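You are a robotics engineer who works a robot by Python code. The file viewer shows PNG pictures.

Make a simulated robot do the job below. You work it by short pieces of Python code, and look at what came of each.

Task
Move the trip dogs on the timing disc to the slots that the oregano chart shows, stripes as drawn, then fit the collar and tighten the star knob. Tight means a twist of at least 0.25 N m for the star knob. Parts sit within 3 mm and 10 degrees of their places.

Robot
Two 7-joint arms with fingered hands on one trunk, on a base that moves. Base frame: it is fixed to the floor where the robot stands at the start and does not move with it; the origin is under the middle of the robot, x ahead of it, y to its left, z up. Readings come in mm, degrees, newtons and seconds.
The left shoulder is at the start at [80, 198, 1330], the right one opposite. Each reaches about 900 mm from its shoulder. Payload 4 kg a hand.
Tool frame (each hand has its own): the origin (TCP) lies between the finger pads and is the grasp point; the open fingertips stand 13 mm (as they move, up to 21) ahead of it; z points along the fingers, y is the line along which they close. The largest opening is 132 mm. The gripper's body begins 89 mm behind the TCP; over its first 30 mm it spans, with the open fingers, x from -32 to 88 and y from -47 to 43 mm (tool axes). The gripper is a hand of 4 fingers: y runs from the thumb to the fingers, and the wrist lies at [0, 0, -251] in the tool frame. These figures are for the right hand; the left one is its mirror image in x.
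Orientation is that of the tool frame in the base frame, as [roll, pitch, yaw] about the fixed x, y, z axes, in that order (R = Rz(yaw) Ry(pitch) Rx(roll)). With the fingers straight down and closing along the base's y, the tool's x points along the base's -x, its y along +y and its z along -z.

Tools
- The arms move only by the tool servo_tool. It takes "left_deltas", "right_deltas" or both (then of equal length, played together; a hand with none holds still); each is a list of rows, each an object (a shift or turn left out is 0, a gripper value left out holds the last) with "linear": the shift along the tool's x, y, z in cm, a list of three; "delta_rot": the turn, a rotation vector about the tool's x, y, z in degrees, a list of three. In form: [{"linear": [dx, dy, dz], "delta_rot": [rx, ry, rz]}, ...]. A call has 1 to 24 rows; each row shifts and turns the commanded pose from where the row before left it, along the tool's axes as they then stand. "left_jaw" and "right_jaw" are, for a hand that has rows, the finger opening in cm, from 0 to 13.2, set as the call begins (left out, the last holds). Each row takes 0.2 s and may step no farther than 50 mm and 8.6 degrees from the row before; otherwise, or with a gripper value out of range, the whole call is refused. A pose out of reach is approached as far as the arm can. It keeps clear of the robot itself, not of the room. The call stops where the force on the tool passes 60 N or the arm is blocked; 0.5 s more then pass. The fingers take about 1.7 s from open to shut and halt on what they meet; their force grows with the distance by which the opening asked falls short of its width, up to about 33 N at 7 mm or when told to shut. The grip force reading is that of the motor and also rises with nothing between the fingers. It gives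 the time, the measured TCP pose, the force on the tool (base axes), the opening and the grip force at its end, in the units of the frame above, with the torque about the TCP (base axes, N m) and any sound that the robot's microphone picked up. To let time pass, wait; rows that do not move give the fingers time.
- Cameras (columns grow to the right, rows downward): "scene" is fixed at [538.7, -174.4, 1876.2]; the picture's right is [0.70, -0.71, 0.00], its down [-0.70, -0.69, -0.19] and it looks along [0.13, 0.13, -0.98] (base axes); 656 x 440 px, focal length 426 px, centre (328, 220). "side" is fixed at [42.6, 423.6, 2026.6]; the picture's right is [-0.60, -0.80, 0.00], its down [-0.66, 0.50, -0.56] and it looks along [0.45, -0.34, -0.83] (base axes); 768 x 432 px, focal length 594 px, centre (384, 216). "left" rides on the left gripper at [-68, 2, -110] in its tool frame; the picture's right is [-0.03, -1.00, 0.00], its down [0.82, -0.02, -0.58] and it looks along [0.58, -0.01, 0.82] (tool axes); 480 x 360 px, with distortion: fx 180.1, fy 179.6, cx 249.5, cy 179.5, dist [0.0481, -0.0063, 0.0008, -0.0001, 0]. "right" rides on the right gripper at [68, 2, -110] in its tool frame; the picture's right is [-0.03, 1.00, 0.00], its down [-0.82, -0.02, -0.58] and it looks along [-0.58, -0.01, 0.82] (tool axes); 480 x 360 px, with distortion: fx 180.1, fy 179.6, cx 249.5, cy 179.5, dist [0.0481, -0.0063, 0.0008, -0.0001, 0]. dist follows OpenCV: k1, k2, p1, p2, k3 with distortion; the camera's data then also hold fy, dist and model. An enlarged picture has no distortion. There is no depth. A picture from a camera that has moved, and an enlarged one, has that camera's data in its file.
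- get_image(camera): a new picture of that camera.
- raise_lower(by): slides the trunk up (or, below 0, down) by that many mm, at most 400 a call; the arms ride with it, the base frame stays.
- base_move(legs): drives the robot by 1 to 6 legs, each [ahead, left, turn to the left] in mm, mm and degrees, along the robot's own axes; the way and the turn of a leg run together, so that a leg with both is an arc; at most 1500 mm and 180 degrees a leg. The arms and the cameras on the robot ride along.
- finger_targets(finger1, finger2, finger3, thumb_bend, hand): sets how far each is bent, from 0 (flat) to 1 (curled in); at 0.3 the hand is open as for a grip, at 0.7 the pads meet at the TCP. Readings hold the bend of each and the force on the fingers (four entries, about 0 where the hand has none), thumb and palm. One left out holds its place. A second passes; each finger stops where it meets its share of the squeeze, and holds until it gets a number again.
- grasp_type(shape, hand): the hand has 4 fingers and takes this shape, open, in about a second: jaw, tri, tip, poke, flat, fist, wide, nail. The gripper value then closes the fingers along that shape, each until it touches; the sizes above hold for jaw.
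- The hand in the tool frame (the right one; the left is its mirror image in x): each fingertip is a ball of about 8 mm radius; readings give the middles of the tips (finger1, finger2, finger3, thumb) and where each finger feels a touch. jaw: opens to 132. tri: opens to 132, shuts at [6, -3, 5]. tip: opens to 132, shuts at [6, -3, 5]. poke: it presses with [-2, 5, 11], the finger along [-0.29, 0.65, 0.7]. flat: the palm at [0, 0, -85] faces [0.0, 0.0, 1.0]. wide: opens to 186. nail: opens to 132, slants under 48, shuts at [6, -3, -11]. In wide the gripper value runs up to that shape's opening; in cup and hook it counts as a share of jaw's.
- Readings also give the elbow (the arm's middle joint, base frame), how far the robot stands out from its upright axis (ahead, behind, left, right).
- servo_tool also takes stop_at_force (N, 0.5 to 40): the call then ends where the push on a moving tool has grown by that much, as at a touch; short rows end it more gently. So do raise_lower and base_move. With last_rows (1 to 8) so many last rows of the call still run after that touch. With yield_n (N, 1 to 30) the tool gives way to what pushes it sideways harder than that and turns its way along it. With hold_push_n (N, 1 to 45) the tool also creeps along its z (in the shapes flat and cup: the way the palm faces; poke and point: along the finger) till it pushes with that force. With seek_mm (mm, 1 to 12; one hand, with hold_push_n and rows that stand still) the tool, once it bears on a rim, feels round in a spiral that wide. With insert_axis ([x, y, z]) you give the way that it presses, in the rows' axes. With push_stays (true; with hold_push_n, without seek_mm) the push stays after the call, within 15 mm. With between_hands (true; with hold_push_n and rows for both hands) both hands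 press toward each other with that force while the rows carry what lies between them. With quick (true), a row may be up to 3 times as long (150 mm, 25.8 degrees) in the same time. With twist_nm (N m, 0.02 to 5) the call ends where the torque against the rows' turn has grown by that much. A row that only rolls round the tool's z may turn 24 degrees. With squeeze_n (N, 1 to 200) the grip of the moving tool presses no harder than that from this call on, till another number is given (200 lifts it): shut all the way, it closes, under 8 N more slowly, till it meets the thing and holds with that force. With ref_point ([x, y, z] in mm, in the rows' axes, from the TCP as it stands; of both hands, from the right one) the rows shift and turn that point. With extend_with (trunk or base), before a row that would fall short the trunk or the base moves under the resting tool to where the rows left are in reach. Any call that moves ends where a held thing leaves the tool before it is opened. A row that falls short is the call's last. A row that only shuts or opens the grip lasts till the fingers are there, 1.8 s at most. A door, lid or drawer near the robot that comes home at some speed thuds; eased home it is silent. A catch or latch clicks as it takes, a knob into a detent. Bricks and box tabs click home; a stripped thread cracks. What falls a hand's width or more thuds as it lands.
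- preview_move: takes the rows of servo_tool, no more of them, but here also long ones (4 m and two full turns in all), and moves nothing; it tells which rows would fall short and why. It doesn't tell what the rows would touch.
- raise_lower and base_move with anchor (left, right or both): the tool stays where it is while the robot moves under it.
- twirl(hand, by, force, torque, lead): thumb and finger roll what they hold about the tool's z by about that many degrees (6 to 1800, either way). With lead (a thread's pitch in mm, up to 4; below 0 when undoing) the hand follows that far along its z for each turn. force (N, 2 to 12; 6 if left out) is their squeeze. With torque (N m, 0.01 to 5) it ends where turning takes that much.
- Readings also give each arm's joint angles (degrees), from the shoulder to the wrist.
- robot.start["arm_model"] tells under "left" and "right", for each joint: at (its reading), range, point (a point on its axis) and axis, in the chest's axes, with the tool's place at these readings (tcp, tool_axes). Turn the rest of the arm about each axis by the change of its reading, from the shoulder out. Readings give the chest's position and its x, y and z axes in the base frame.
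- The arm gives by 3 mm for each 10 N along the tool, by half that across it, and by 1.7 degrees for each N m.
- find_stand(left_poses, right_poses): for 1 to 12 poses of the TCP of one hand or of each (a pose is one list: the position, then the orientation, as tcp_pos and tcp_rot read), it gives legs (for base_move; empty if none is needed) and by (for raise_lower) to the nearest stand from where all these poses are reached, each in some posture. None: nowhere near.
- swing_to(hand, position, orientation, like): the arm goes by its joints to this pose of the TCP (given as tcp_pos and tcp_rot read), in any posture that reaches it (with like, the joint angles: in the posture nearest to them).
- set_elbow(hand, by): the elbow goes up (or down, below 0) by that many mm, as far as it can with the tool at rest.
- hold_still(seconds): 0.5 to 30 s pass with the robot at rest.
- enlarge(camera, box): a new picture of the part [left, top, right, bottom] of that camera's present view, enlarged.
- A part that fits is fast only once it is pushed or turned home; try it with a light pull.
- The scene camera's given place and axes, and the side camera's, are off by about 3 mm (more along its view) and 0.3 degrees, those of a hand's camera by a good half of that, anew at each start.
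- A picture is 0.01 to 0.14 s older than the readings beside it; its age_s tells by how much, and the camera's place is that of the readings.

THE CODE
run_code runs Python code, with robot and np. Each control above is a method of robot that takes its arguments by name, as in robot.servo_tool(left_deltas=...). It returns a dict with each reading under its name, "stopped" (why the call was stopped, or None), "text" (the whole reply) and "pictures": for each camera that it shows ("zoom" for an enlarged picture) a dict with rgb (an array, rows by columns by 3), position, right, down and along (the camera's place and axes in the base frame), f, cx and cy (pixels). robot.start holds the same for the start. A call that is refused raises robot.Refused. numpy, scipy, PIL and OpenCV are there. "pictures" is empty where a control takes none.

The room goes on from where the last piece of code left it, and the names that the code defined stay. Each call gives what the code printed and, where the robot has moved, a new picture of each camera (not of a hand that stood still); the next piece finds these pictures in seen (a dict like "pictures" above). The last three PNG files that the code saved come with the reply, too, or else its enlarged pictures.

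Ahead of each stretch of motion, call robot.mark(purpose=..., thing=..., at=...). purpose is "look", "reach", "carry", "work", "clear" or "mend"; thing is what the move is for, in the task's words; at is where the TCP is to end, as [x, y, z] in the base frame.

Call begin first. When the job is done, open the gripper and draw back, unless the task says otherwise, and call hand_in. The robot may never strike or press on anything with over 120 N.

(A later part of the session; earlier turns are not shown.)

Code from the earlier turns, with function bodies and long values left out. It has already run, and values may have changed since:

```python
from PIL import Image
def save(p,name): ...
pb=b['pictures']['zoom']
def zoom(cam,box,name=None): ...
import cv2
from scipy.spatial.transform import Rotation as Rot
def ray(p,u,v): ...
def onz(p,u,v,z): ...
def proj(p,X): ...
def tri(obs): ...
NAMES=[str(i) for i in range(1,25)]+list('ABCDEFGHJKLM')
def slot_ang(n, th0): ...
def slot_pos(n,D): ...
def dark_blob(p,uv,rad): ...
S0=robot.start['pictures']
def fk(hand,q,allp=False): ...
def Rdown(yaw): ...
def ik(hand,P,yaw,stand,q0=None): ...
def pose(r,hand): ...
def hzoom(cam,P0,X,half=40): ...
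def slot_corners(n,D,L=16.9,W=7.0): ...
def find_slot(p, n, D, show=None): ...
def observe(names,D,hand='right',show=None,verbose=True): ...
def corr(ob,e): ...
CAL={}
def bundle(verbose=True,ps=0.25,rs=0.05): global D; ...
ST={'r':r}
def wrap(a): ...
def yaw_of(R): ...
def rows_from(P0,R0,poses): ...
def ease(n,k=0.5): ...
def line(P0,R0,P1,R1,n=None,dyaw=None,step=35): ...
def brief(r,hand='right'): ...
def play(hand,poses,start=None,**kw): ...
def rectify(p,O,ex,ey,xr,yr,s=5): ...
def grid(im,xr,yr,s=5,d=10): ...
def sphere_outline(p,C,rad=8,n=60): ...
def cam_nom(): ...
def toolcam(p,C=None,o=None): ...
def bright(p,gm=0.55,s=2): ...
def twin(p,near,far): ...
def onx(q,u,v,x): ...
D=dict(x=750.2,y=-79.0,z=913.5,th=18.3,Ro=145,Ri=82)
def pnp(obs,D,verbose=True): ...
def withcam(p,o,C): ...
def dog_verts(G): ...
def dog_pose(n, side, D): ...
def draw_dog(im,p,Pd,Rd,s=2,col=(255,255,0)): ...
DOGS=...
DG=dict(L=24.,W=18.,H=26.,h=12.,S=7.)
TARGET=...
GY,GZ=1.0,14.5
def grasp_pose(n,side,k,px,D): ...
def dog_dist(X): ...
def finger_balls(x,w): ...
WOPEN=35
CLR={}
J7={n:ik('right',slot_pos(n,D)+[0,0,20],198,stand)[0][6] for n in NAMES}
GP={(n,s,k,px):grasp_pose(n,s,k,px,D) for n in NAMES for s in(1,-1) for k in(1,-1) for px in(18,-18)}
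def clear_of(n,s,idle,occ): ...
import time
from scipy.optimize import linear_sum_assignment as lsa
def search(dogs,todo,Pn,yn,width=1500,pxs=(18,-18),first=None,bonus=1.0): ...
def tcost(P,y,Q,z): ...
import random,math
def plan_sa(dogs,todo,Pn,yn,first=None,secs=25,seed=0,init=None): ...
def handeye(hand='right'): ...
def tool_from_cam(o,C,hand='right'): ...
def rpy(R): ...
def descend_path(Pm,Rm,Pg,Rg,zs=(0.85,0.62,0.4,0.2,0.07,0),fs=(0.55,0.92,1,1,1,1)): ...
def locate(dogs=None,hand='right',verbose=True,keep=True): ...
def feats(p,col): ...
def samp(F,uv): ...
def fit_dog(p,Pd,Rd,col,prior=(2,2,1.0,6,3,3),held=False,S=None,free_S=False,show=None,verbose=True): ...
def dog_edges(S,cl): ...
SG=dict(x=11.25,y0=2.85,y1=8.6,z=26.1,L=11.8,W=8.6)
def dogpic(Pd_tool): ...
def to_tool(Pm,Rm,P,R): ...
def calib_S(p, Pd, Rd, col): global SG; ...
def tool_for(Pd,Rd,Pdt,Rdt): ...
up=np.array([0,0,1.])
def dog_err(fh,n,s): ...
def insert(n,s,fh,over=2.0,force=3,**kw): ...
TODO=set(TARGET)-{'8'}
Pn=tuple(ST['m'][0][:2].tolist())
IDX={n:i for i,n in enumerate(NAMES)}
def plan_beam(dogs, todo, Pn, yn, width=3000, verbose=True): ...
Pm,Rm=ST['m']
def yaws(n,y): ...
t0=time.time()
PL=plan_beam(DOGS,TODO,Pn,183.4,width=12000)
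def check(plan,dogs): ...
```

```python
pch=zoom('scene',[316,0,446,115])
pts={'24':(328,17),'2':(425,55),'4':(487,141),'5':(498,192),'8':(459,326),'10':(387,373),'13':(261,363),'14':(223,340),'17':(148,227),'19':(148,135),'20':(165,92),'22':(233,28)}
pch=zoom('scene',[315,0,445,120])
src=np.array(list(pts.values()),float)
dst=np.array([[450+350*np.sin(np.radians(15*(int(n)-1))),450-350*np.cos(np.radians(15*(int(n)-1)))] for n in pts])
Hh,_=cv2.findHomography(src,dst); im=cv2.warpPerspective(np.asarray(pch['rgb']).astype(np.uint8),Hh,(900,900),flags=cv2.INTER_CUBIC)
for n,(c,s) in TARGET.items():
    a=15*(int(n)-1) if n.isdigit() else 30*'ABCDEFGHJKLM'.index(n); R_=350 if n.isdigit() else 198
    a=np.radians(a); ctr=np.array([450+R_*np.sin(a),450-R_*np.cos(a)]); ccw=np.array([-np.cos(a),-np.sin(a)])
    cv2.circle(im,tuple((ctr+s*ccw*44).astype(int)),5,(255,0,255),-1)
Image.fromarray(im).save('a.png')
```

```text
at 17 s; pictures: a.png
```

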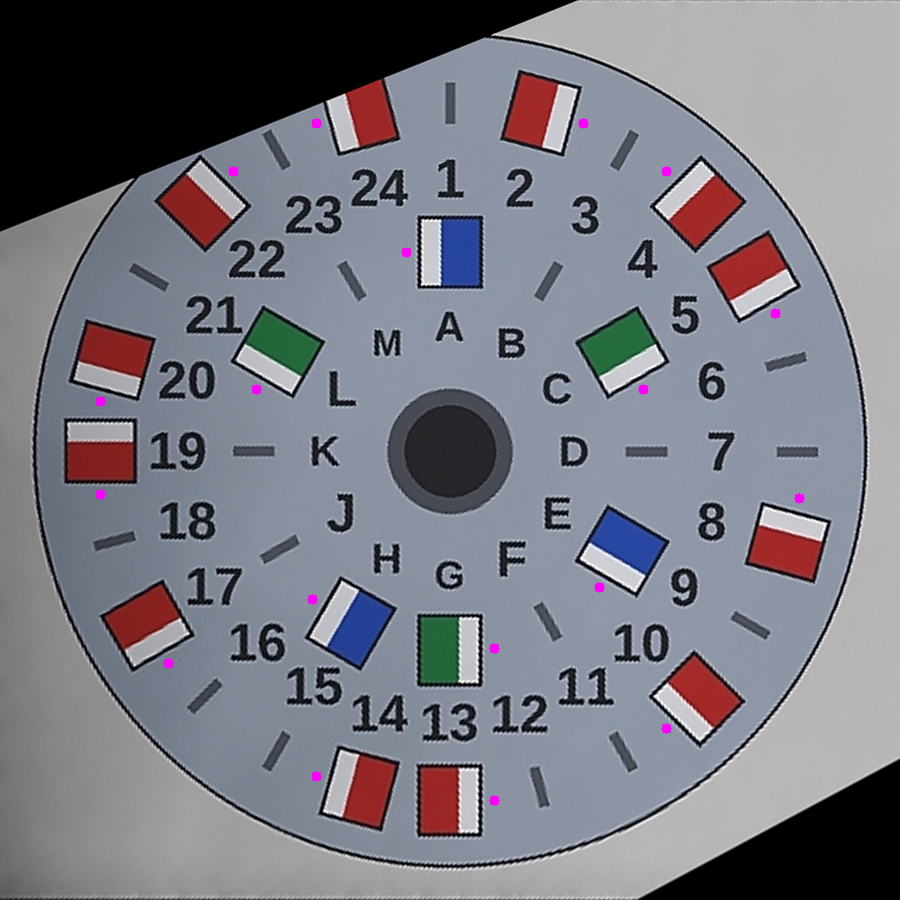

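```python
TARGET['19']=('r',-1)
def fixcam(p,cam):
    e=CAL[cam]; C=np.array([p['right'],p['down'],p['along']]); return withcam(p,np.array(p['position'])+C.T@e[:3],Rot.from_rotvec(C.T@np.radians(e[3:])).apply(C))
def topview(p,dogs,name,z=26):
    a=np.radians(D['th']); ey=-np.array([np.cos(a),np.sin(a),0]); ex=np.array([np.sin(a),-np.cos(a),0]); O=np.array([D['x'],D['y'],D['z']+z])
    im=rectify(p,O,ex,ey,(-175,175),(-175,175),s=3)
    for n,(c,s) in dogs.items():
        Pd,Rd=dog_pose(n,s,D); X=Pd+Rd@[0,5.7,0]-O
        cv2.circle(im,(int((X@ex+175)*3),int((X@ey+175)*3)),4,(255,0,255),-1)
    Image.fromarray(im).save(name)
d0=dict(DOGS); d0['9']=d0.pop('8')
topview(fixcam(pb,'scene'),d0,'a.png')
t0=time.time(); PL=plan_beam(DOGS,TODO,Pn,183.4,width=14000); print(time.time()-t0,PL[0]); check(PL[1],DOGS)
```

```text
35.75737261772156 77.47984410671275
('H', -1, 'G', 1, -1, -18, 258.4, 108.4) 2.7 3.1 False
('22', 1, '20', 1, 1, -18, 153.4, 183.4) 9 9 False
('18', -1, '19', -1, -1, -18, 213.4, 198.4) 9 2.7 False
('16', 1, '17', 1, 1, 18, 243.4, 228.4) 9 9 False
('15', -1, '14', -1, -1, 18, 258.4, 273.4) 9 9 False
('13', -1, '4', 1, -1, -18, 288.4, 243.4) 3.1 7.7 False
('6', 1, '13', 1, -1, 18, 213.4, 108.4) 9 2.7 False
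('F', 1, 'H', -1, -1, 18, 138.4, 258.4) 2.7 9 False
('11', 1, '5', -1, 1, -18, 318.4, 228.4) 9 2.7 False
('C', -1, 'E', -1, 1, -18, 228.4, 168.4) 2.7 9 False
('M', 1, 'L', 1, 1, 18, 138.4, 168.4) 3.1 9 False
('23', -1, '22', -1, -1, 18, 138.4, 153.4) 9 9 False
('1', 1, '24', 1, 1, -18, 108.4, 123.4) 9 9 False
('B', 1, 'C', -1, 1, -18, 78.4, 228.4) 3.1 2.7 False
('7', -1, '10', -1, 1, 18, 198.4, 153.4) 9 9 False
('K', -1, 'A', 1, -1, -18, 198.4, 288.4) 2.7 9 False
('3', -1, '2', -1, 1, 18, 258.4, 273.4) 9 7.7 False
True
at 17 s; pictures: a.png
```

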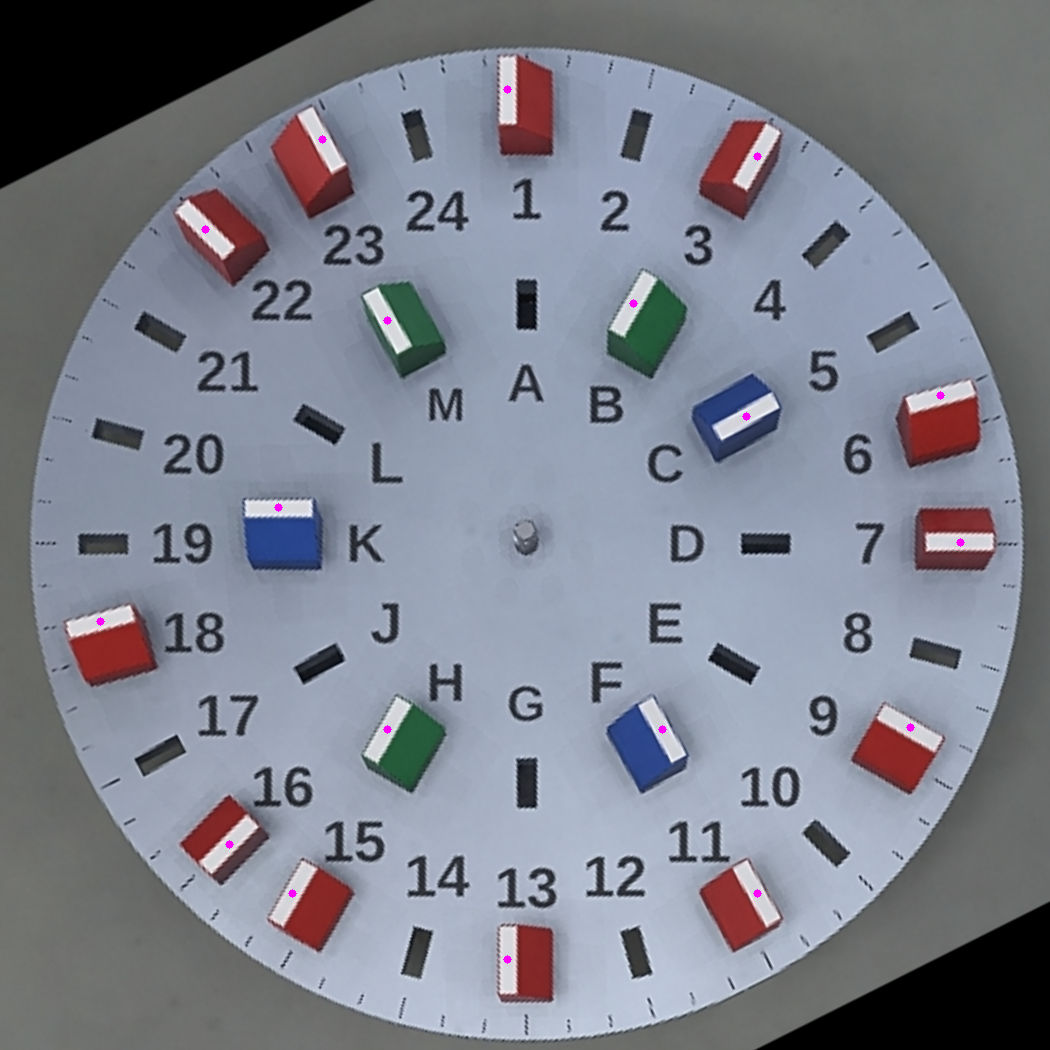

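```python
PLAN=list(PL[1]); LOG=[]
CMD={'right':(ST['m'][0]+np.array([-0.2,0,-0.3]),Rot.from_euler('xyz',[-179.2,-1.22,183.45],degrees=True).as_matrix())}
def run(hand,poses,**kw):
    P0,R0=CMD[hand]; r=play(hand,poses,start=(P0,R0),**kw); CMD[hand]=(np.array(poses[-1][0],float),poses[-1][1]); return r
def Rz(a): return Rot.from_euler('z',a,degrees=True).as_matrix()
DOGPTS=np.array([[x,y,z] for x in(-12,-6,0,6,12) for y,z in((9,0),(-9,0),(0,0),(9,13),(-9,12))]+[[x,y,-10] for x in(-8,0,8) for y in(-3,3)],float)
def clearance(poses,balls,dogs,held=None,skip=()):
    X=[];Rr=[]
    for (Pa,Ra),(Pb,Rb) in zip(poses[:-1],poses[1:]):
        dr=Rot.from_matrix(Ra.T@Rb).as_rotvec()
        for t in (0.25,0.5,0.75,1):
            P=Pa+(Pb-Pa)*t; R=Ra@Rot.from_rotvec(dr*t).as_matrix()
            X.append(balls[:,:3]@R.T+P); Rr.append(balls[:,3])
            if held is not None: X.append((DOGPTS@held[1].T+held[0])@R.T+P); Rr.append(np.zeros(len(DOGPTS)))
    X=np.vstack(X); Rr=np.concatenate(Rr); best=(99,None)
    for m,(c,s) in dogs.items():
        if m in skip: continue
        Pd,Rd=dog_pose(m,s,D); best=min(best,(float((dog_dist((X-Pd)@Rd)-Rr).min()),m))
    dx=np.maximum(np.hypot(X[:,0]-D['x'],X[:,1]-D['y'])-4,0); dz=np.maximum(X[:,2]-D['z']-26,0)
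    return min(best,(float((np.hypot(dx,dz)-Rr).min()),'stud'))
def arc(P0,R0,P1,R1,dyaw,H,rise,fall,piv,vmax=42):
    # rise / fall: heights over P0 / P1 of the upright rows; the point piv (tool frame) goes straight
    A=P0+R0@piv; B=P1+R1@piv; d=np.linalg.norm((B-A)[:2])
    N=int(np.ceil(max((d+abs(np.radians(dyaw))*np.linalg.norm(piv[:2])*0.5)/vmax,abs(dyaw)/8.4)))+1; N=max(N,3)
    w=np.ones(N); w[0]=w[-1]=0.5; u=np.cumsum(w)/w.sum()
    rem=Rot.from_matrix((Rz(dyaw)@R0).T@R1).as_rotvec(); out=[(P0+up*z,R0) for z in rise]
    for i,s in enumerate(u):
        R=Rz(dyaw*s)@R0@Rot.from_rotvec(rem*s).as_matrix(); h=H-(min(5,H-fall[0]-3) if i==N-1 else 0)-(min(3,H-rise[-1]) if i==0 else 0)
        out.append((A+(B-A)*s+up*h-R@piv,R))
    return out+[(P1+up*z,R1) for z in fall]
CUR={'yaw':183.4,'px':-18,'slot':'8'}
def cname(col): return {'r':'red','g':'green','b':'blue'}[col]
def sync(hand='right',g=0.35):
    Pm,Rm=ST['m']; Pc,Rc=CMD[hand]; e=Pm-Pc; er=Rot.from_matrix(Rm@Rc.T).as_rotvec()
    LOG.append((Pc.copy(),Rc.copy(),Pm.copy(),Rm.copy())); print('   measured - commanded',e.round(2),np.degrees(er).round(2))
    CMD[hand]=(Pc+g*e,Rot.from_rotvec(er*0.15).as_matrix()@Rc)
def reach(mv,go=True):
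    src,s,dst,s2,k,px,ya,yb=mv; P0,R0=CMD['right']; P1,_=grasp_pose(src,s,k,px,D); R1=Rdown(_)
    balls=np.vstack([finger_balls(18,WOPEN),finger_balls(-18,WOPEN)]); dy=ya-CUR['yaw']; dy+=wrap(yaw_of(R1)-yaw_of(R0)-dy)
    for H in (30,34,40):
        poses=arc(P0,R0,P1,R1,dy,H,(8,20),(15,5,0),np.zeros(3))
        c=clearance(poses[1:-2],balls,DOGS); c2=clearance([(P0,R0)]+poses,balls,DOGS)
        if c[0]>4: break
    print('reach',src,'rows',len(poses)+1,'H',H,'clear',c,c2)
    assert c[0]>3.5 and c2[0]>1.5
    if not go: return
    robot.mark(purpose='clear',thing=f"trip dog in slot {CUR['slot']}",at=(P0+up*20).round().tolist())
    robot.mark(purpose='reach',thing=f'{cname(DOGS[src][0])} trip dog in slot {src}',at=P1.round().tolist())
    r=run('right',[(P0,R0)]+poses,jaw=WOPEN/10); CUR.update(yaw=ya,px=px,slot=src)
    assert r['stopped'] is None
    locate(); sync()
    Pdt,Rdt=to_tool(*ST['m'],*dog_pose(src,s,D)); CUR['dog']=(Pdt,Rdt); CUR['col']=DOGS[src][0]
    f=fit_dog(dogpic(Pdt+Rdt@[0,0,11]),Pdt,Rdt,CUR['col'],held=True,show='a.png'); CUR['bias']=f[2]
    print('   dog in the tool frame',(Pdt+Rdt@[0,GY,GZ]).round(2))
    return f
f=reach(PLAN[0])
```

```text
reach H rows 16 H 30 clear (5.982131454109485, 'H') (2.734786471369212, '15')
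t 20.5 stop None pos [669.7, -78.2, 931.8] rot [179.9, -0.2, -101.9] F [-0.2, -0.9, -0.4] T [0.02, -0.02, -0.03] w 35.1 g 0.0
pnp ['17', '19', 'A', 'D', 'E', 'G', 'J'] corr [ 0.11 -1.75  0.24 -0.17  0.06  0.08] sd [0.1  0.08 0.09 0.03 0.04 0.02] res 2.9
measured [669.17 -79.08 931.97] [ 179.66   -0.31 -101.94]
   measured - commanded [ 0.83 -0.81  0.03] [-0.24  0.4  -0.32]
dog fit [ 0.02  0.14  0.06  0.01 -0.06 -0.02] n 79 rms px 0.3 
   dog in the tool frame [-18.65   1.05   4.94]
at 21 s; pictures: scene, right, side, a.png
```

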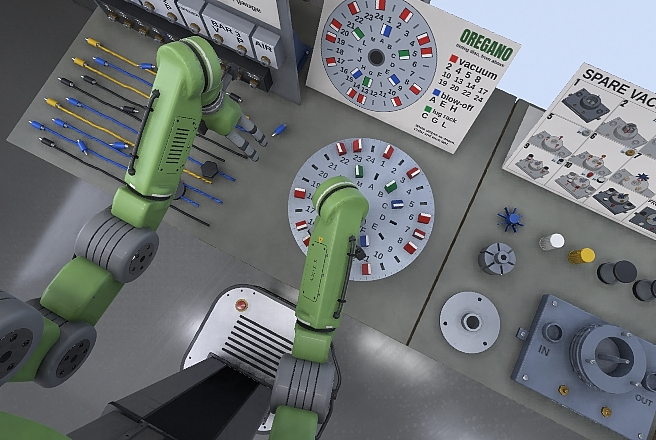

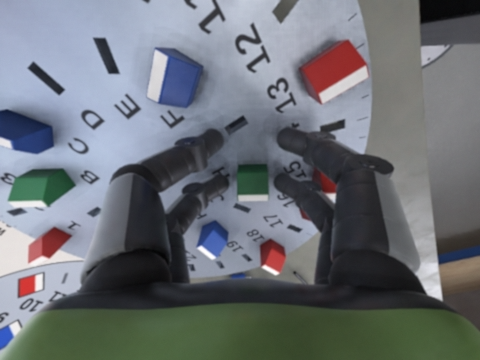

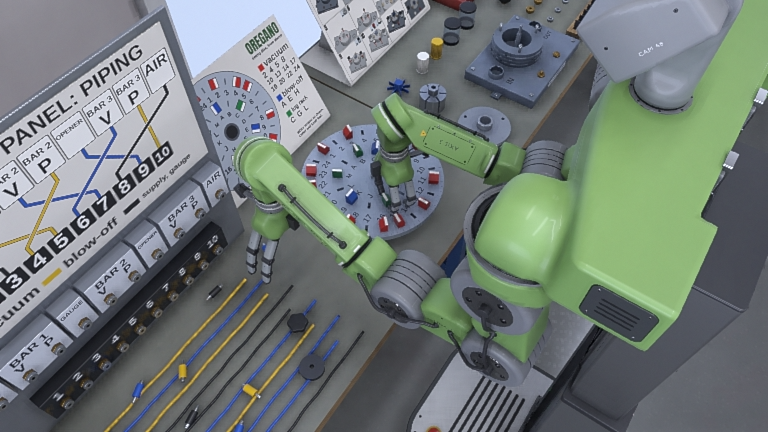

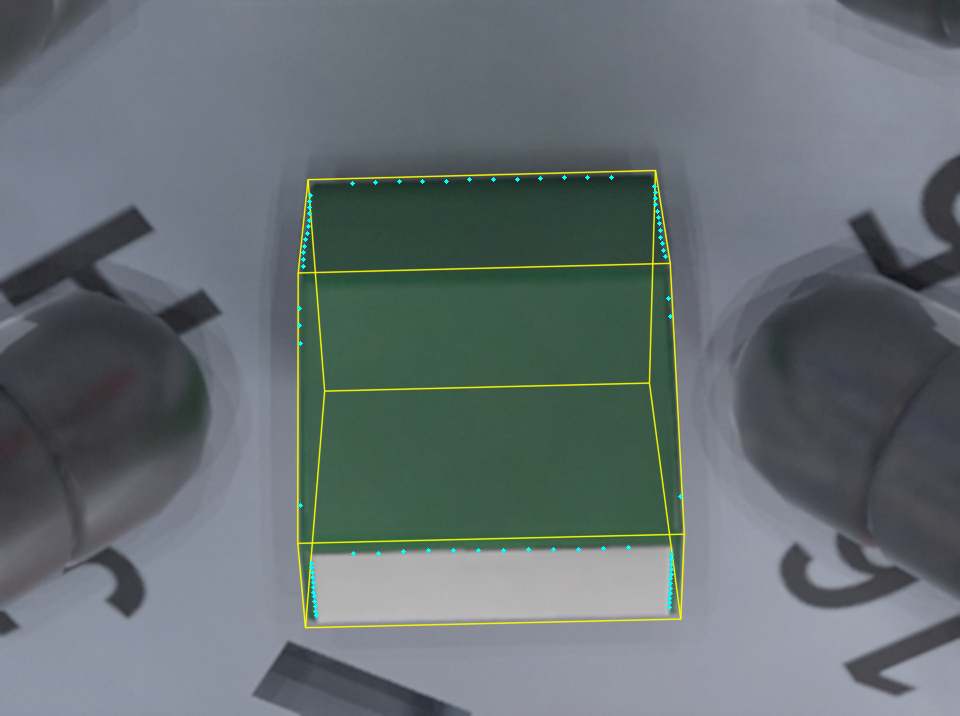

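```python
HOV=14
def carry(mv,go=True):
    src,s,dst,s2,k,px,ya,yb=mv; P0,R0=CMD['right']; Pdt,Rdt=CUR['dog']
    ctr=Pdt+Rdt@[0,GY,GZ]; adj=np.array([np.clip(ctr[0]-px,-1.5,1.5),np.clip(ctr[1],-2,2),0])
    P0a=P0+R0@adj; Pdh=Pdt-adj
    P1,y1=grasp_pose(dst,s2,k,px,D); R1=Rdown(y1); dy=yb-ya; dy+=wrap(yaw_of(R1)-yaw_of(R0)-dy)
    others={m:v for m,v in DOGS.items() if m!=src}
    balls=np.vstack([finger_balls(px,20),finger_balls(-px,0),finger_balls(-px,20)])
    for H in (22,28,34,40,44,48):
        rise=(5,15) if H<34 else (7,22) if dy**2<100**2 and H<40 else (8,26)
        fall=(HOV,) if H<28 else (21,HOV)
        poses=arc(P0a,R0,P1,R1,dy,H,rise,fall,np.array([px,0,0.]))
        c=clearance(poses[1:],balls,others,held=(Pdh,Rdt))
        if c[0]>5: break
    print('carry',src,'->',dst,'rows',len(poses)+1,'H',H,'clear',c)
    assert c[0]>4
    if not go: return
    robot.mark(purpose='carry',thing=f"{cname(CUR['col'])} trip dog from slot {src} to slot {dst}",at=P1.round().tolist())
    if len(poses)+1>24:
        run('right',[(P0a,R0)],jaw=0); r=run('right',poses)
    else: r=run('right',[(P0a,R0)]+poses,jaw=0)
    print('   fingers',r['right_finger forces'])
    assert r['stopped'] is None
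    del DOGS[src]; CUR.update(yaw=yb,slot=dst,dog=(Pdh,Rdt))
    return look_held(mv)
def look_held(mv):
    src,s,dst,s2,k,px,ya,yb=mv; Pdh,Rdt=CUR['dog']
    locate(); sync()
    f=fit_dog(dogpic(Pdh+Rdt@[0,0,11]),Pdh,Rdt,CUR['col'],held=True,show='a.png'); CUR['fh']=f
    return dog_err(f,dst,s2)
e=carry(PLAN[0])
```

```text
carry H -> G rows 23 H 22 clear (12.153712358342553, '13')
t 25.6 stop None pos [669.2, -87.7, 946.4] rot [-180.0, 0.2, 108.5] F [0.4, 0.0, 0.3] T [0.0, 0.01, 0.0] w 4.8 g 32.6
   fingers [0.0, 29.7, 29.1, 0.1, 0.0, 0.0]
pnp ['4', '9', '10', '14', 'A', 'E', 'J', 'L'] corr [ 1.02  0.39 -0.37  0.08 -0.05 -0.  ] sd [0.08 0.08 0.07 0.02 0.03 0.02] res 0.6
measured [669.1  -86.46 946.15] [179.94   0.18 108.39]
   measured - commanded [0.19 1.4  0.22] [-0.15 -0.12  0.01]
dog fit [-0.21 -8.58 -0.6  61.31  0.3   2.89] n 13 rms px 0.9 
dog vs slot: base [-1.2   3.46 20.42] tang tip [-1.49 11.39 16.17] rot [61.8   0.21  3.34]
at 26 s; pictures: scene, right, side, a.png
```

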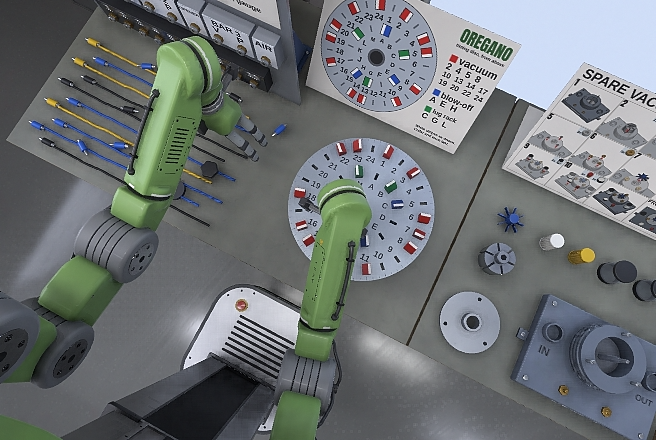

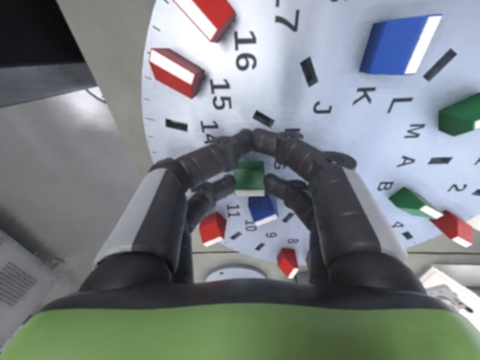

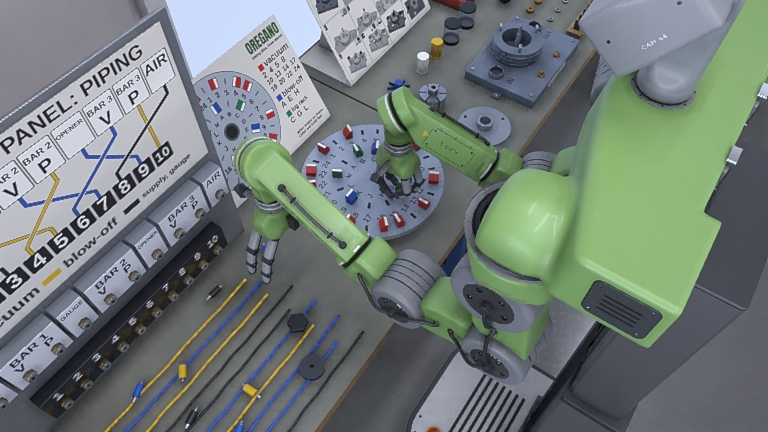

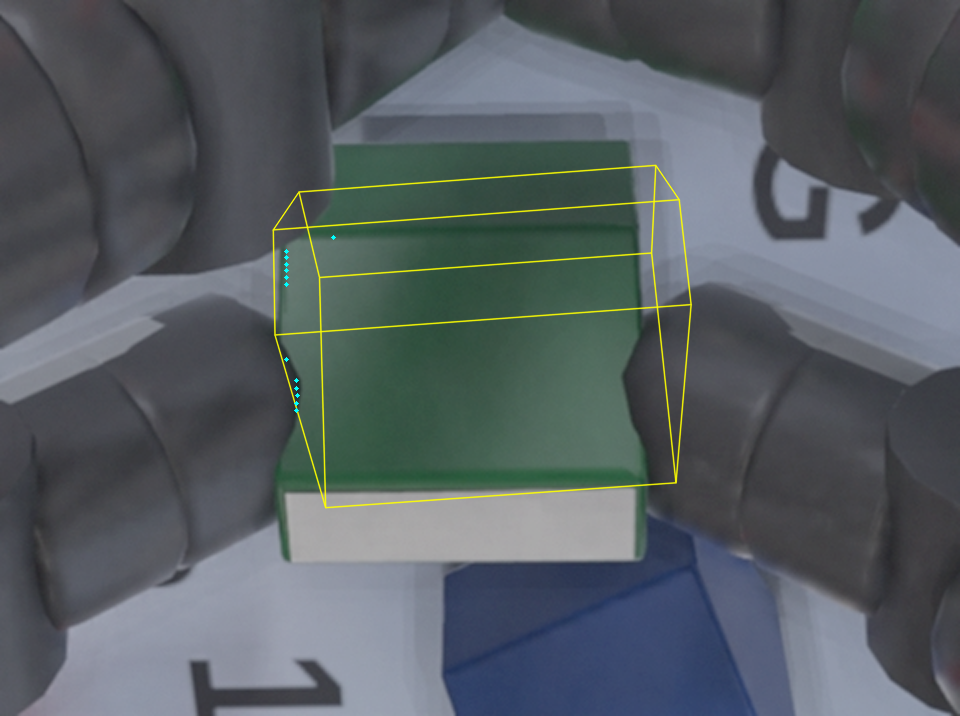

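```python
print(ST['r']['right_fingertips'],ST['r'].get('right_touch'))
def stripe_init(p,Pd,Rd,col):
    # shift the guess (sideways to the view) so that its stripe lies on the white stripe in the picture
    F=feats(p,col); c3=Pd+Rd@[0,(SG['y0']+SG['y1'])/2,26]; uv=proj(p,c3)[0]
    q=proj(p,np.array([[sx*SG['x'],y,26.1] for sx,y in((1,SG['y0']),(1,SG['y1']),(-1,SG['y1']),(-1,SG['y0']))])@Rd.T+Pd)
    V=proj(p,dog_verts(DG)@Rd.T+Pd); H_,W_=F[0].shape
    ms=np.zeros((H_,W_),np.uint8); cv2.fillConvexPoly(ms,q.round().astype(np.int32),1)
    mb=np.zeros((H_,W_),np.uint8); cv2.fillConvexPoly(mb,cv2.convexHull(V.round().astype(np.int32)),1)
    ring=cv2.dilate(mb,np.ones((15,15),np.uint8))-mb
    T=(mb-2.0*ms-ring*1.0).astype(np.float32); I=(np.clip(F[0],0.04,0.14)-0.09).astype(np.float32)
    pad=55; S_=cv2.matchTemplate(cv2.copyMakeBorder(I,pad,pad,pad,pad,cv2.BORDER_CONSTANT,value=-0.05),T,cv2.TM_CCORR)
    iy,ix=np.unravel_index(S_.argmax(),S_.shape); du,dv=ix-pad,iy-pad
    L=np.linalg.norm(c3-p['position']); return Pd+L*(ray(p,uv[0]+du,uv[1]+dv)-ray(p,*uv))
def look_held(mv,do_sync=True):
    src,s,dst,s2,k,px,ya,yb=mv; Pdh,Rdt=CUR['dog']
    locate()
    if do_sync: sync()
    p=dogpic(Pdh+Rdt@[0,0,11]); P_=stripe_init(p,Pdh,Rdt,CUR['col'])
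    f=fit_dog(p,P_,Rdt,CUR['col'],prior=(3,3,3,6,3,3),held=True,show='a.png'); CUR['fh']=f
    print('   dog moved in the fingers by',(Rdt.T@(f[0]+f[1]@[0,GY,GZ]-Pdh-Rdt@[0,GY,GZ])).round(2),f[2][3:].round(1))
    return dog_err(f,dst,s2)
e=look_held(PLAN[0],False)
u,v=proj(S0['side'],slot_pos('G',D)+up*20)[0]; zoom('side',[int(u-40),int(v-25),int(u+40),int(v+25)],'b.png');
```

```text
[[18.4, 6.2, 4.2], [-18.4, 15.1, 4.5], [-17.9, -18.0, 4.4], [18.0, -3.6, 3.9]] [None, [-18.2, 11.5, 5.0], [-18.3, -12.3, 4.1], None]
pnp ['4', '9', '10', '14', 'A', 'E', 'J', 'L'] corr [ 1.02  0.39 -0.37  0.08 -0.05 -0.  ] sd [0.08 0.08 0.07 0.02 0.03 0.02] res 0.6
measured [669.1  -86.46 946.15] [179.94   0.18 108.39]
dog fit [ 0.01  2.69 -3.04  1.84  0.97 -0.01] n 67 rms px 0.23 
   dog moved in the fingers by [ 1.45  0.34 -4.98] [ 1.8  1.  -0. ]
dog vs slot: base [ 0.67 -0.27  9.34] tang tip [0.56 0.1  0.35] rot [2.33 0.69 0.33]
at 26 s; pictures: a.png, b.png
```

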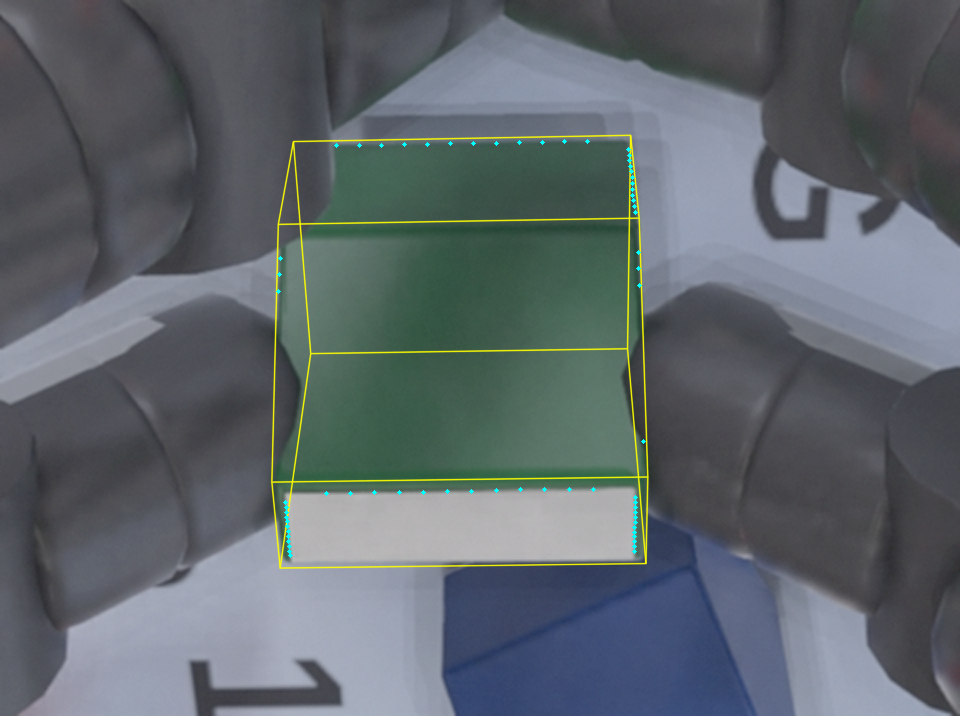

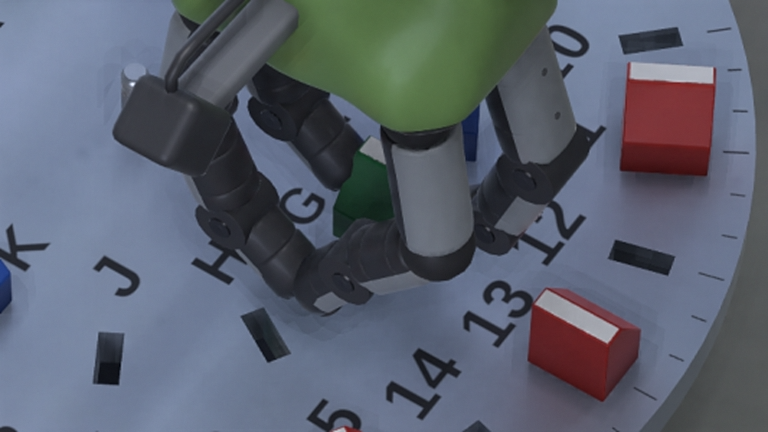

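```python
def place(mv,over=2.0,force=3):
    src,s,dst,s2,k,px,ya,yb=mv; fh=CUR['fh']; Pm,Rm=ST['m']; Pc,Rc=CMD['right']
    base,tip,rot=dog_err(fh,dst,s2); Ps,Rs=dog_pose(dst,s2,D); h=base[2]
    assert fh[3]<0.9 and np.abs(tip[:2]).max()<4 and np.abs(rot).max()<5
    mid=0.7*tip+0.3*base; sh=-Rs@np.array([mid[0],mid[1],0]); Rn=Rz(-rot[2]); piv=Pm+Rm@fh[0]
    Q=piv+Rn@(Pc-piv)+sh; R2=Rn@Rc
    z1=max(h-2,min(h,11)); n=int(np.ceil((z1+over)/4.0)); zs=[z1]+list(np.linspace(z1,-over,n+1)[1:])
    robot.mark(purpose='carry',thing=f"{cname(CUR['col'])} trip dog into slot {dst}",at=(Q-up*h).round().tolist())
    r=run('right',[(Q+up*(z-h),R2) for z in zs],stop_at_force=force); print('   fingers',r['right_finger forces'])
    locate(dogs={**DOGS,dst:0})
    if r['stopped']: CMD['right']=(np.array([Q[0],Q[1],ST['m'][0][2]-0.3]),R2)
    sync()
    f=fit_dog(dogpic(fh[0]+fh[1]@[0,0,11]),fh[0],fh[1],CUR['col'],prior=(3,3,3,6,3,3),held=True,show='a.png'); CUR['fh']=f
    base,tip,rot=dog_err(f,dst,s2)
    ok=base[2]<1.8 and np.abs(base[:2]).max()<1.3 and np.abs(rot).max()<4
    if ok: DOGS[dst]=(CUR['col'],s2); TODO.discard(dst)
    print('   SEATED' if ok else '   NOT SEATED'); return ok
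place(PLAN[0])
```

```text
dog vs slot: base [ 0.67 -0.27  9.34] tang tip [0.56 0.1  0.35] rot [2.33 0.69 0.33]
t 27.1 stop stopped in row 4 (right hand): the force on the tool changed by as much as was asked; the commanded pose now lies on the row's line, as far along as the tool got pos [670.9, -87.6, 937.4] rot [-179.9, 0.2, 107.9] F [-0.1, -0.2, 0.6] T [0.04, 0.01, -0.01] w 4.8 g 32.9
   fingers [0.0, 29.8, 29.9, 0.0, 0.0, 0.0]
pnp ['4', '9', '10', '14', 'A', 'E', 'J', 'L'] corr [ 1.65  1.78 -0.53  0.01 -0.   -0.  ] sd [0.07 0.07 0.06 0.02 0.02 0.02] res 0.9
measured [670.28 -86.33 937.15] [-179.88    0.23  107.92]
   measured - commanded [0.65 0.84 0.3 ] [-0.23  0.06 -0.13]
dog fit [ 0.09 -0.05  0.07 -0.33 -0.6  -0.04] n 62 rms px 0.22 
dog vs slot: base [-0.03 -0.15  0.42] tang tip [-0.01  0.17 -8.57] rot [ 2.05 -0.09 -0.19]
   SEATED
at 27 s; pictures: scene, right, side, a.png
```

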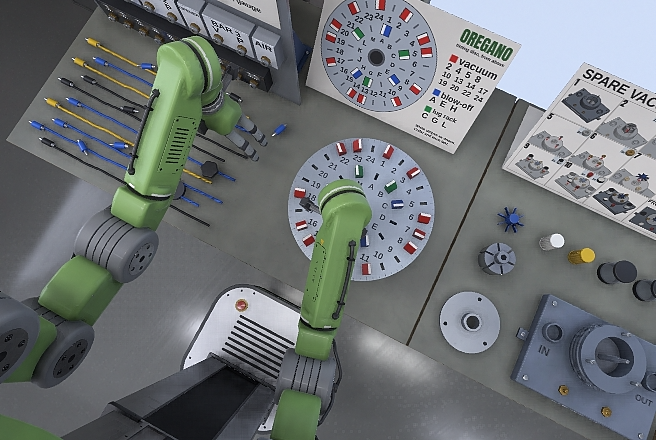

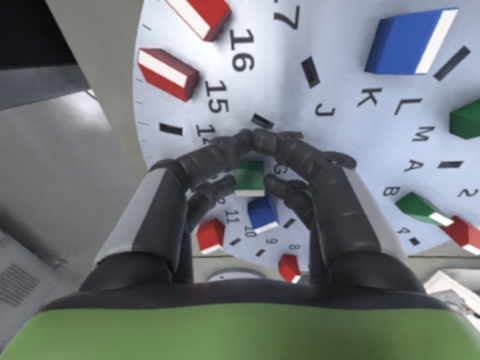

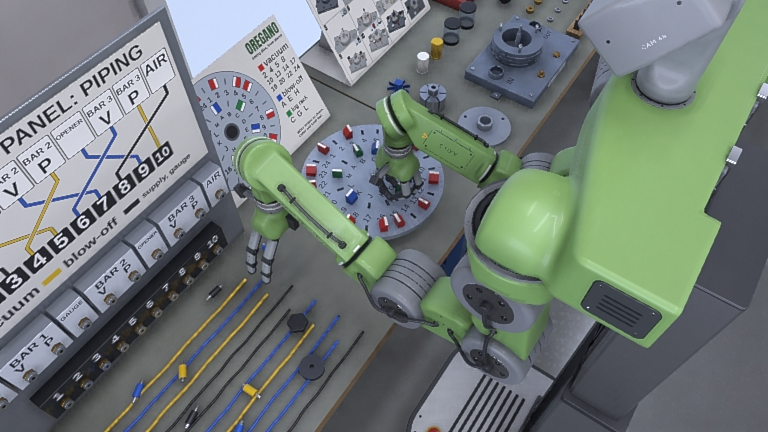

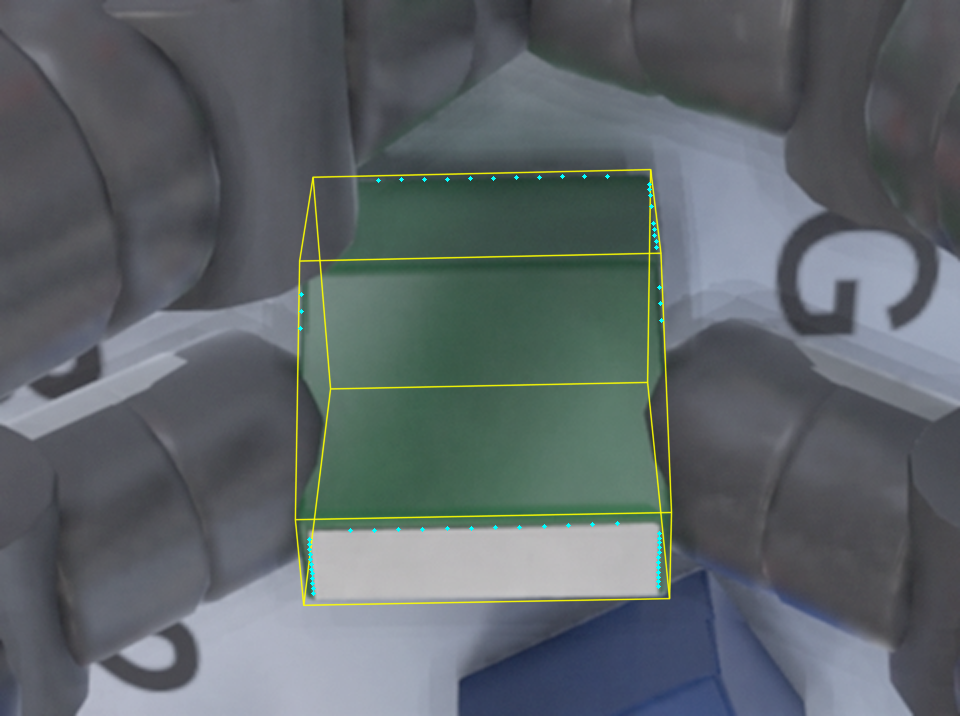

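```python
def release():
    P0,R0=CMD['right']
    robot.mark(purpose='clear',thing=f"{cname(CUR['col'])} trip dog in slot {CUR['slot']}",at=P0.round().tolist())
    r=robot.servo_tool(right_deltas=[{}],right_jaw=WOPEN/10); ST['r']=r; print('released, opening',r['right_width'],r['stopped'])
def reach(mv,go=True):
    src,s,dst,s2,k,px,ya,yb=mv; P0,R0=CMD['right']; P1,_=grasp_pose(src,s,k,px,D); R1=Rdown(_)
    balls=np.vstack([finger_balls(18,WOPEN),finger_balls(-18,WOPEN)]); dy=ya-CUR['yaw']; dy+=wrap(yaw_of(R1)-yaw_of(R0)-dy)
    for H in (30,34,40):
        poses=arc(P0,R0,P1,R1,dy,H,(8,20),(15,5,0),np.zeros(3))
        c=clearance(poses[1:-2],balls,DOGS); c2=clearance([(P0,R0)]+poses,balls,DOGS)
        if c[0]>4: break
    print('reach',src,'rows',len(poses),'H',H,'clear',np.round(c[0],1),c[1],np.round(c2[0],1),c2[1])
    assert c[0]>3.5 and c2[0]>1.0
    pv=robot.preview_move(right_deltas=rows_from(P0,R0,poses))['text']; assert pv.startswith('every row'),pv
    if not go: return
    release()
    robot.mark(purpose='reach',thing=f'{cname(DOGS[src][0])} trip dog in slot {src}',at=P1.round().tolist())
    r=run('right',poses); CUR.update(yaw=ya,px=px,slot=src)
    assert r['stopped'] is None
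    locate(); sync()
    Pdt,Rdt=to_tool(*ST['m'],*dog_pose(src,s,D)); CUR['dog']=(Pdt,Rdt); CUR['col']=DOGS[src][0]
    f=fit_dog(dogpic(Pdt+Rdt@[0,0,11]),Pdt,Rdt,CUR['col'],held=True,show='b.png'); CUR['bias']=f[2]
    off=Pdt+Rdt@[0,GY,GZ]-[px,0,5]; print('   dog off the pinch by',off.round(2))
    return f[3]<0.8 and np.abs(f[2][:3]).max()<1 and np.abs(off).max()<2.0
def carry(mv,go=True):
    src,s,dst,s2,k,px,ya,yb=mv; P0,R0=CMD['right']; Pdt,Rdt=CUR['dog']
    Pdh=Pdt.copy(); Pdh[1]*=0.4
    P1,y1=grasp_pose(dst,s2,k,px,D); R1=Rdown(y1); dy=yb-ya; dy+=wrap(yaw_of(R1)-yaw_of(R0)-dy)
    off=Pdh+Rdt@[0,GY,GZ]-[px,0,5]; P1=P1-R1@(off*[1,1,0])
    others={m:v for m,v in DOGS.items() if m!=src}
    balls=np.vstack([finger_balls(px,20),finger_balls(-px,0),finger_balls(-px,20)])
    for H in (22,28,34,40,44,48):
        rise=(5,15) if H<34 else (7,22) if H<40 else (8,26)
        fall=(HOV,) if H<28 else (21,HOV)
        poses=arc(P0,R0,P1,R1,dy,H,rise,fall,np.array([px,0,0.]))
        c=clearance(poses[1:],balls,others,held=(Pdh,Rdt))
        if c[0]>5.5: break
    print('carry',src,'->',dst,'rows',len(poses),'H',H,'clear',np.round(c[0],1),c[1])
    assert c[0]>4
    pv=robot.preview_move(right_deltas=rows_from(P0,R0,poses))['text']; assert pv.startswith('every row'),pv
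    if not go: return
    r=robot.servo_tool(right_deltas=[{}],right_jaw=0,squeeze_n=14); ST['r']=r; ff=r['right_finger forces']
    print('   pinched: fingers',ff,'F',r['right_force'],'t',r['t'])
    assert min(ff[1],ff[2])>3 if px<0 else min(ff[0],ff[4])>3
    robot.mark(purpose='carry',thing=f"{cname(CUR['col'])} trip dog from slot {src} to slot {dst}",at=P1.round().tolist())
    r=run('right',poses); print('   fingers',r['right_finger forces'])
    assert r['stopped'] is None
    del DOGS[src]; CUR.update(yaw=yb,slot=dst,dog=(Pdh,Rdt))
    return look_held(mv)
mv=PLAN[1]
if reach(mv): e=carry(mv)
```

```text
reach 22 rows 12 H 30 clear 6.0 22 4.4 G
released, opening 35.1 None
t 31.0 stop None pos [800.1, 59.7, 932.1] rot [179.9, -0.2, 153.4] F [0.6, 0.0, -0.3] T [-0.02, 0.02, 0.01] w 34.1 g 0.1
pnp ['2', '20', '21', 'D', 'J'] corr [ 0.69  0.47 -0.16 -0.02 -0.04  0.04] sd [0.08 0.08 0.11 0.04 0.03 0.02] res 2.0
measured [799.19  60.16 932.11] [ 1.7987e+02 -1.0000e-01  1.5332e+02]
   measured - commanded [-0.88  0.16  0.18] [ 0.16  0.03 -0.06]
dog fit [-0.08 -0.16 -0.04  0.32  0.03 -0.16] n 64 rms px 0.14 
   dog off the pinch by [-0.86  0.26  0.14]
carry 22 -> 20 rows 8 H 22 clear 13.9 18
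   pinched: fingers [0.1, 11.7, 11.4, 0.0, 0.0, 0.0] F [-0.2, -0.2, -0.5] t 33.7
t 35.6 stop None pos [723.7, 64.1, 945.9] rot [-180.0, 0.2, -176.6] F [-0.2, -0.4, -0.3] T [-0.03, -0.02, -0.02] w 2.7 g 13.9
   fingers [0.0, 11.6, 11.6, 0.0, 0.0, 0.0]
pnp ['4', '5', '21', '22', 'D', 'H', 'J'] corr [-0.54  0.87 -0.64  0.01 -0.    0.09] sd [0.14 0.14 0.1  0.03 0.04 0.03] res 1.0
measured [722.79  64.12 946.42] [-179.88    0.21 -176.67]
   measured - commanded [-0.93 -1.2   0.48] [-0.11 -0.22 -0.05]
dog fit [-0.06  0.63  0.68  0.2   0.24  0.05] n 64 rms px 0.35 
   dog moved in the fingers by [0.17 0.05 1.13] [0.2 0.2 0. ]
dog vs slot: base [-1.12  1.   15.54] tang tip [-1.2   0.99  6.54] rot [-0.11  0.49  0.06]
at 36 s; pictures: scene, right, side, b.png, a.png
```

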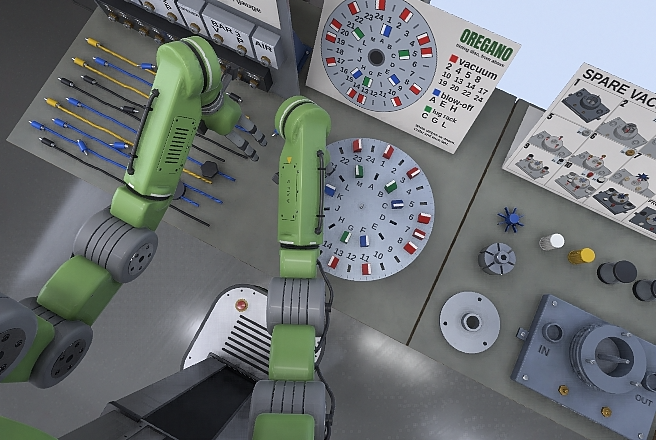

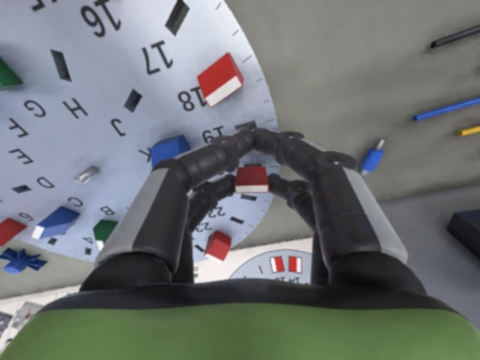

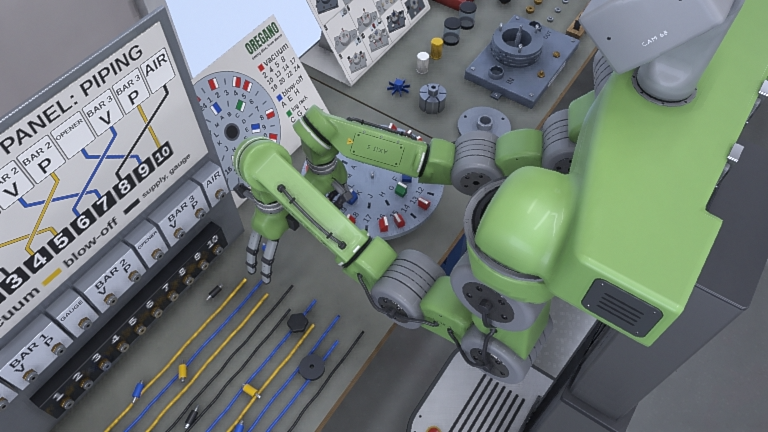

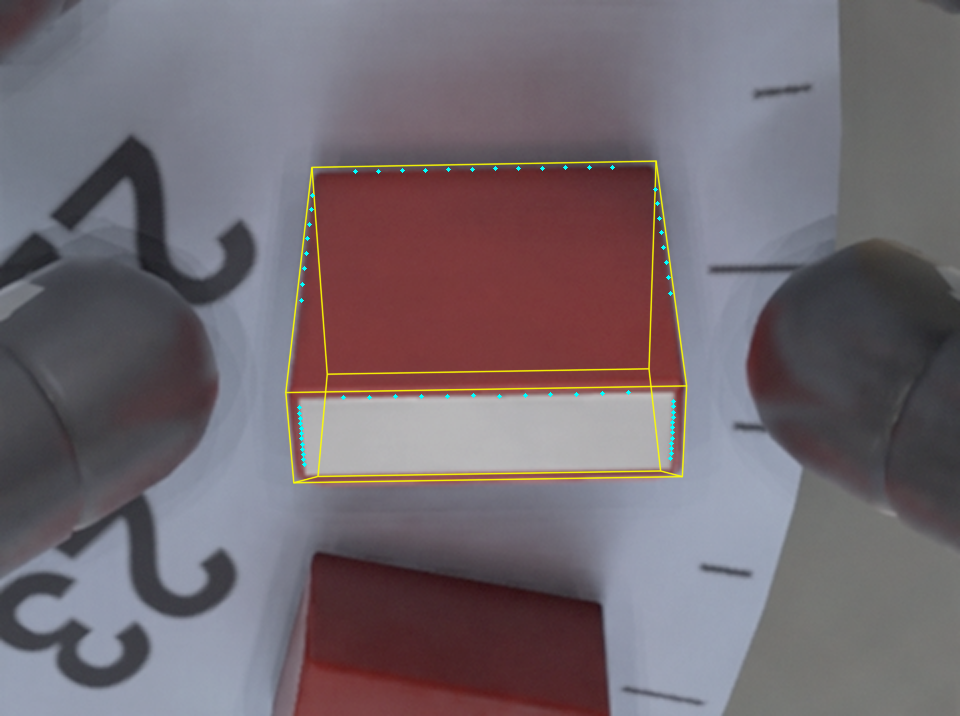

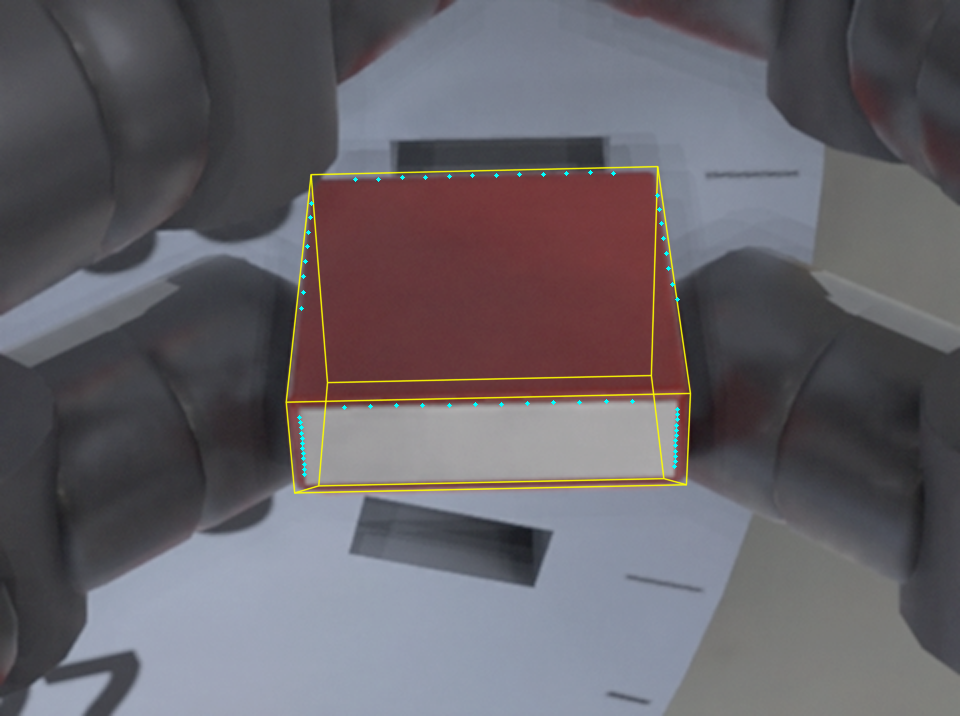

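```python
ok=place(mv)
```

```text
dog vs slot: base [-1.12  1.   15.54] tang tip [-1.2   0.99  6.54] rot [-0.11  0.49  0.06]
t 36.8 stop None pos [726.1, 64.9, 931.1] rot [-179.7, 0.2, -176.9] F [0.4, -0.2, 2.2] T [0.02, 0.0, -0.02] w 2.7 g 14.1
   fingers [0.0, 11.8, 12.1, 0.0, 0.0, 0.0]
pnp ['4', '5', '21', '22', 'H', 'J'] corr [-0.92  0.39  0.22  0.05  0.07  0.03] sd [0.13 0.14 0.08 0.03 0.04 0.03] res 0.9
measured [723.93  65.6  930.73] [-1.7984e+02  1.7000e-01 -1.7680e+02]
   measured - commanded [-0.38 -0.54  2.16] [-0.13 -0.14 -0.11]
dog fit [-0.1   0.07  0.33  0.38 -0.41  0.09] n 64 rms px 0.47 
dog vs slot: base [ 0.25 -0.04  0.16] tang tip [ 0.23  0.01 -8.84] rot [0.32 0.12 0.02]
   SEATED
at 37 s; pictures: scene, right, side, a.png
```

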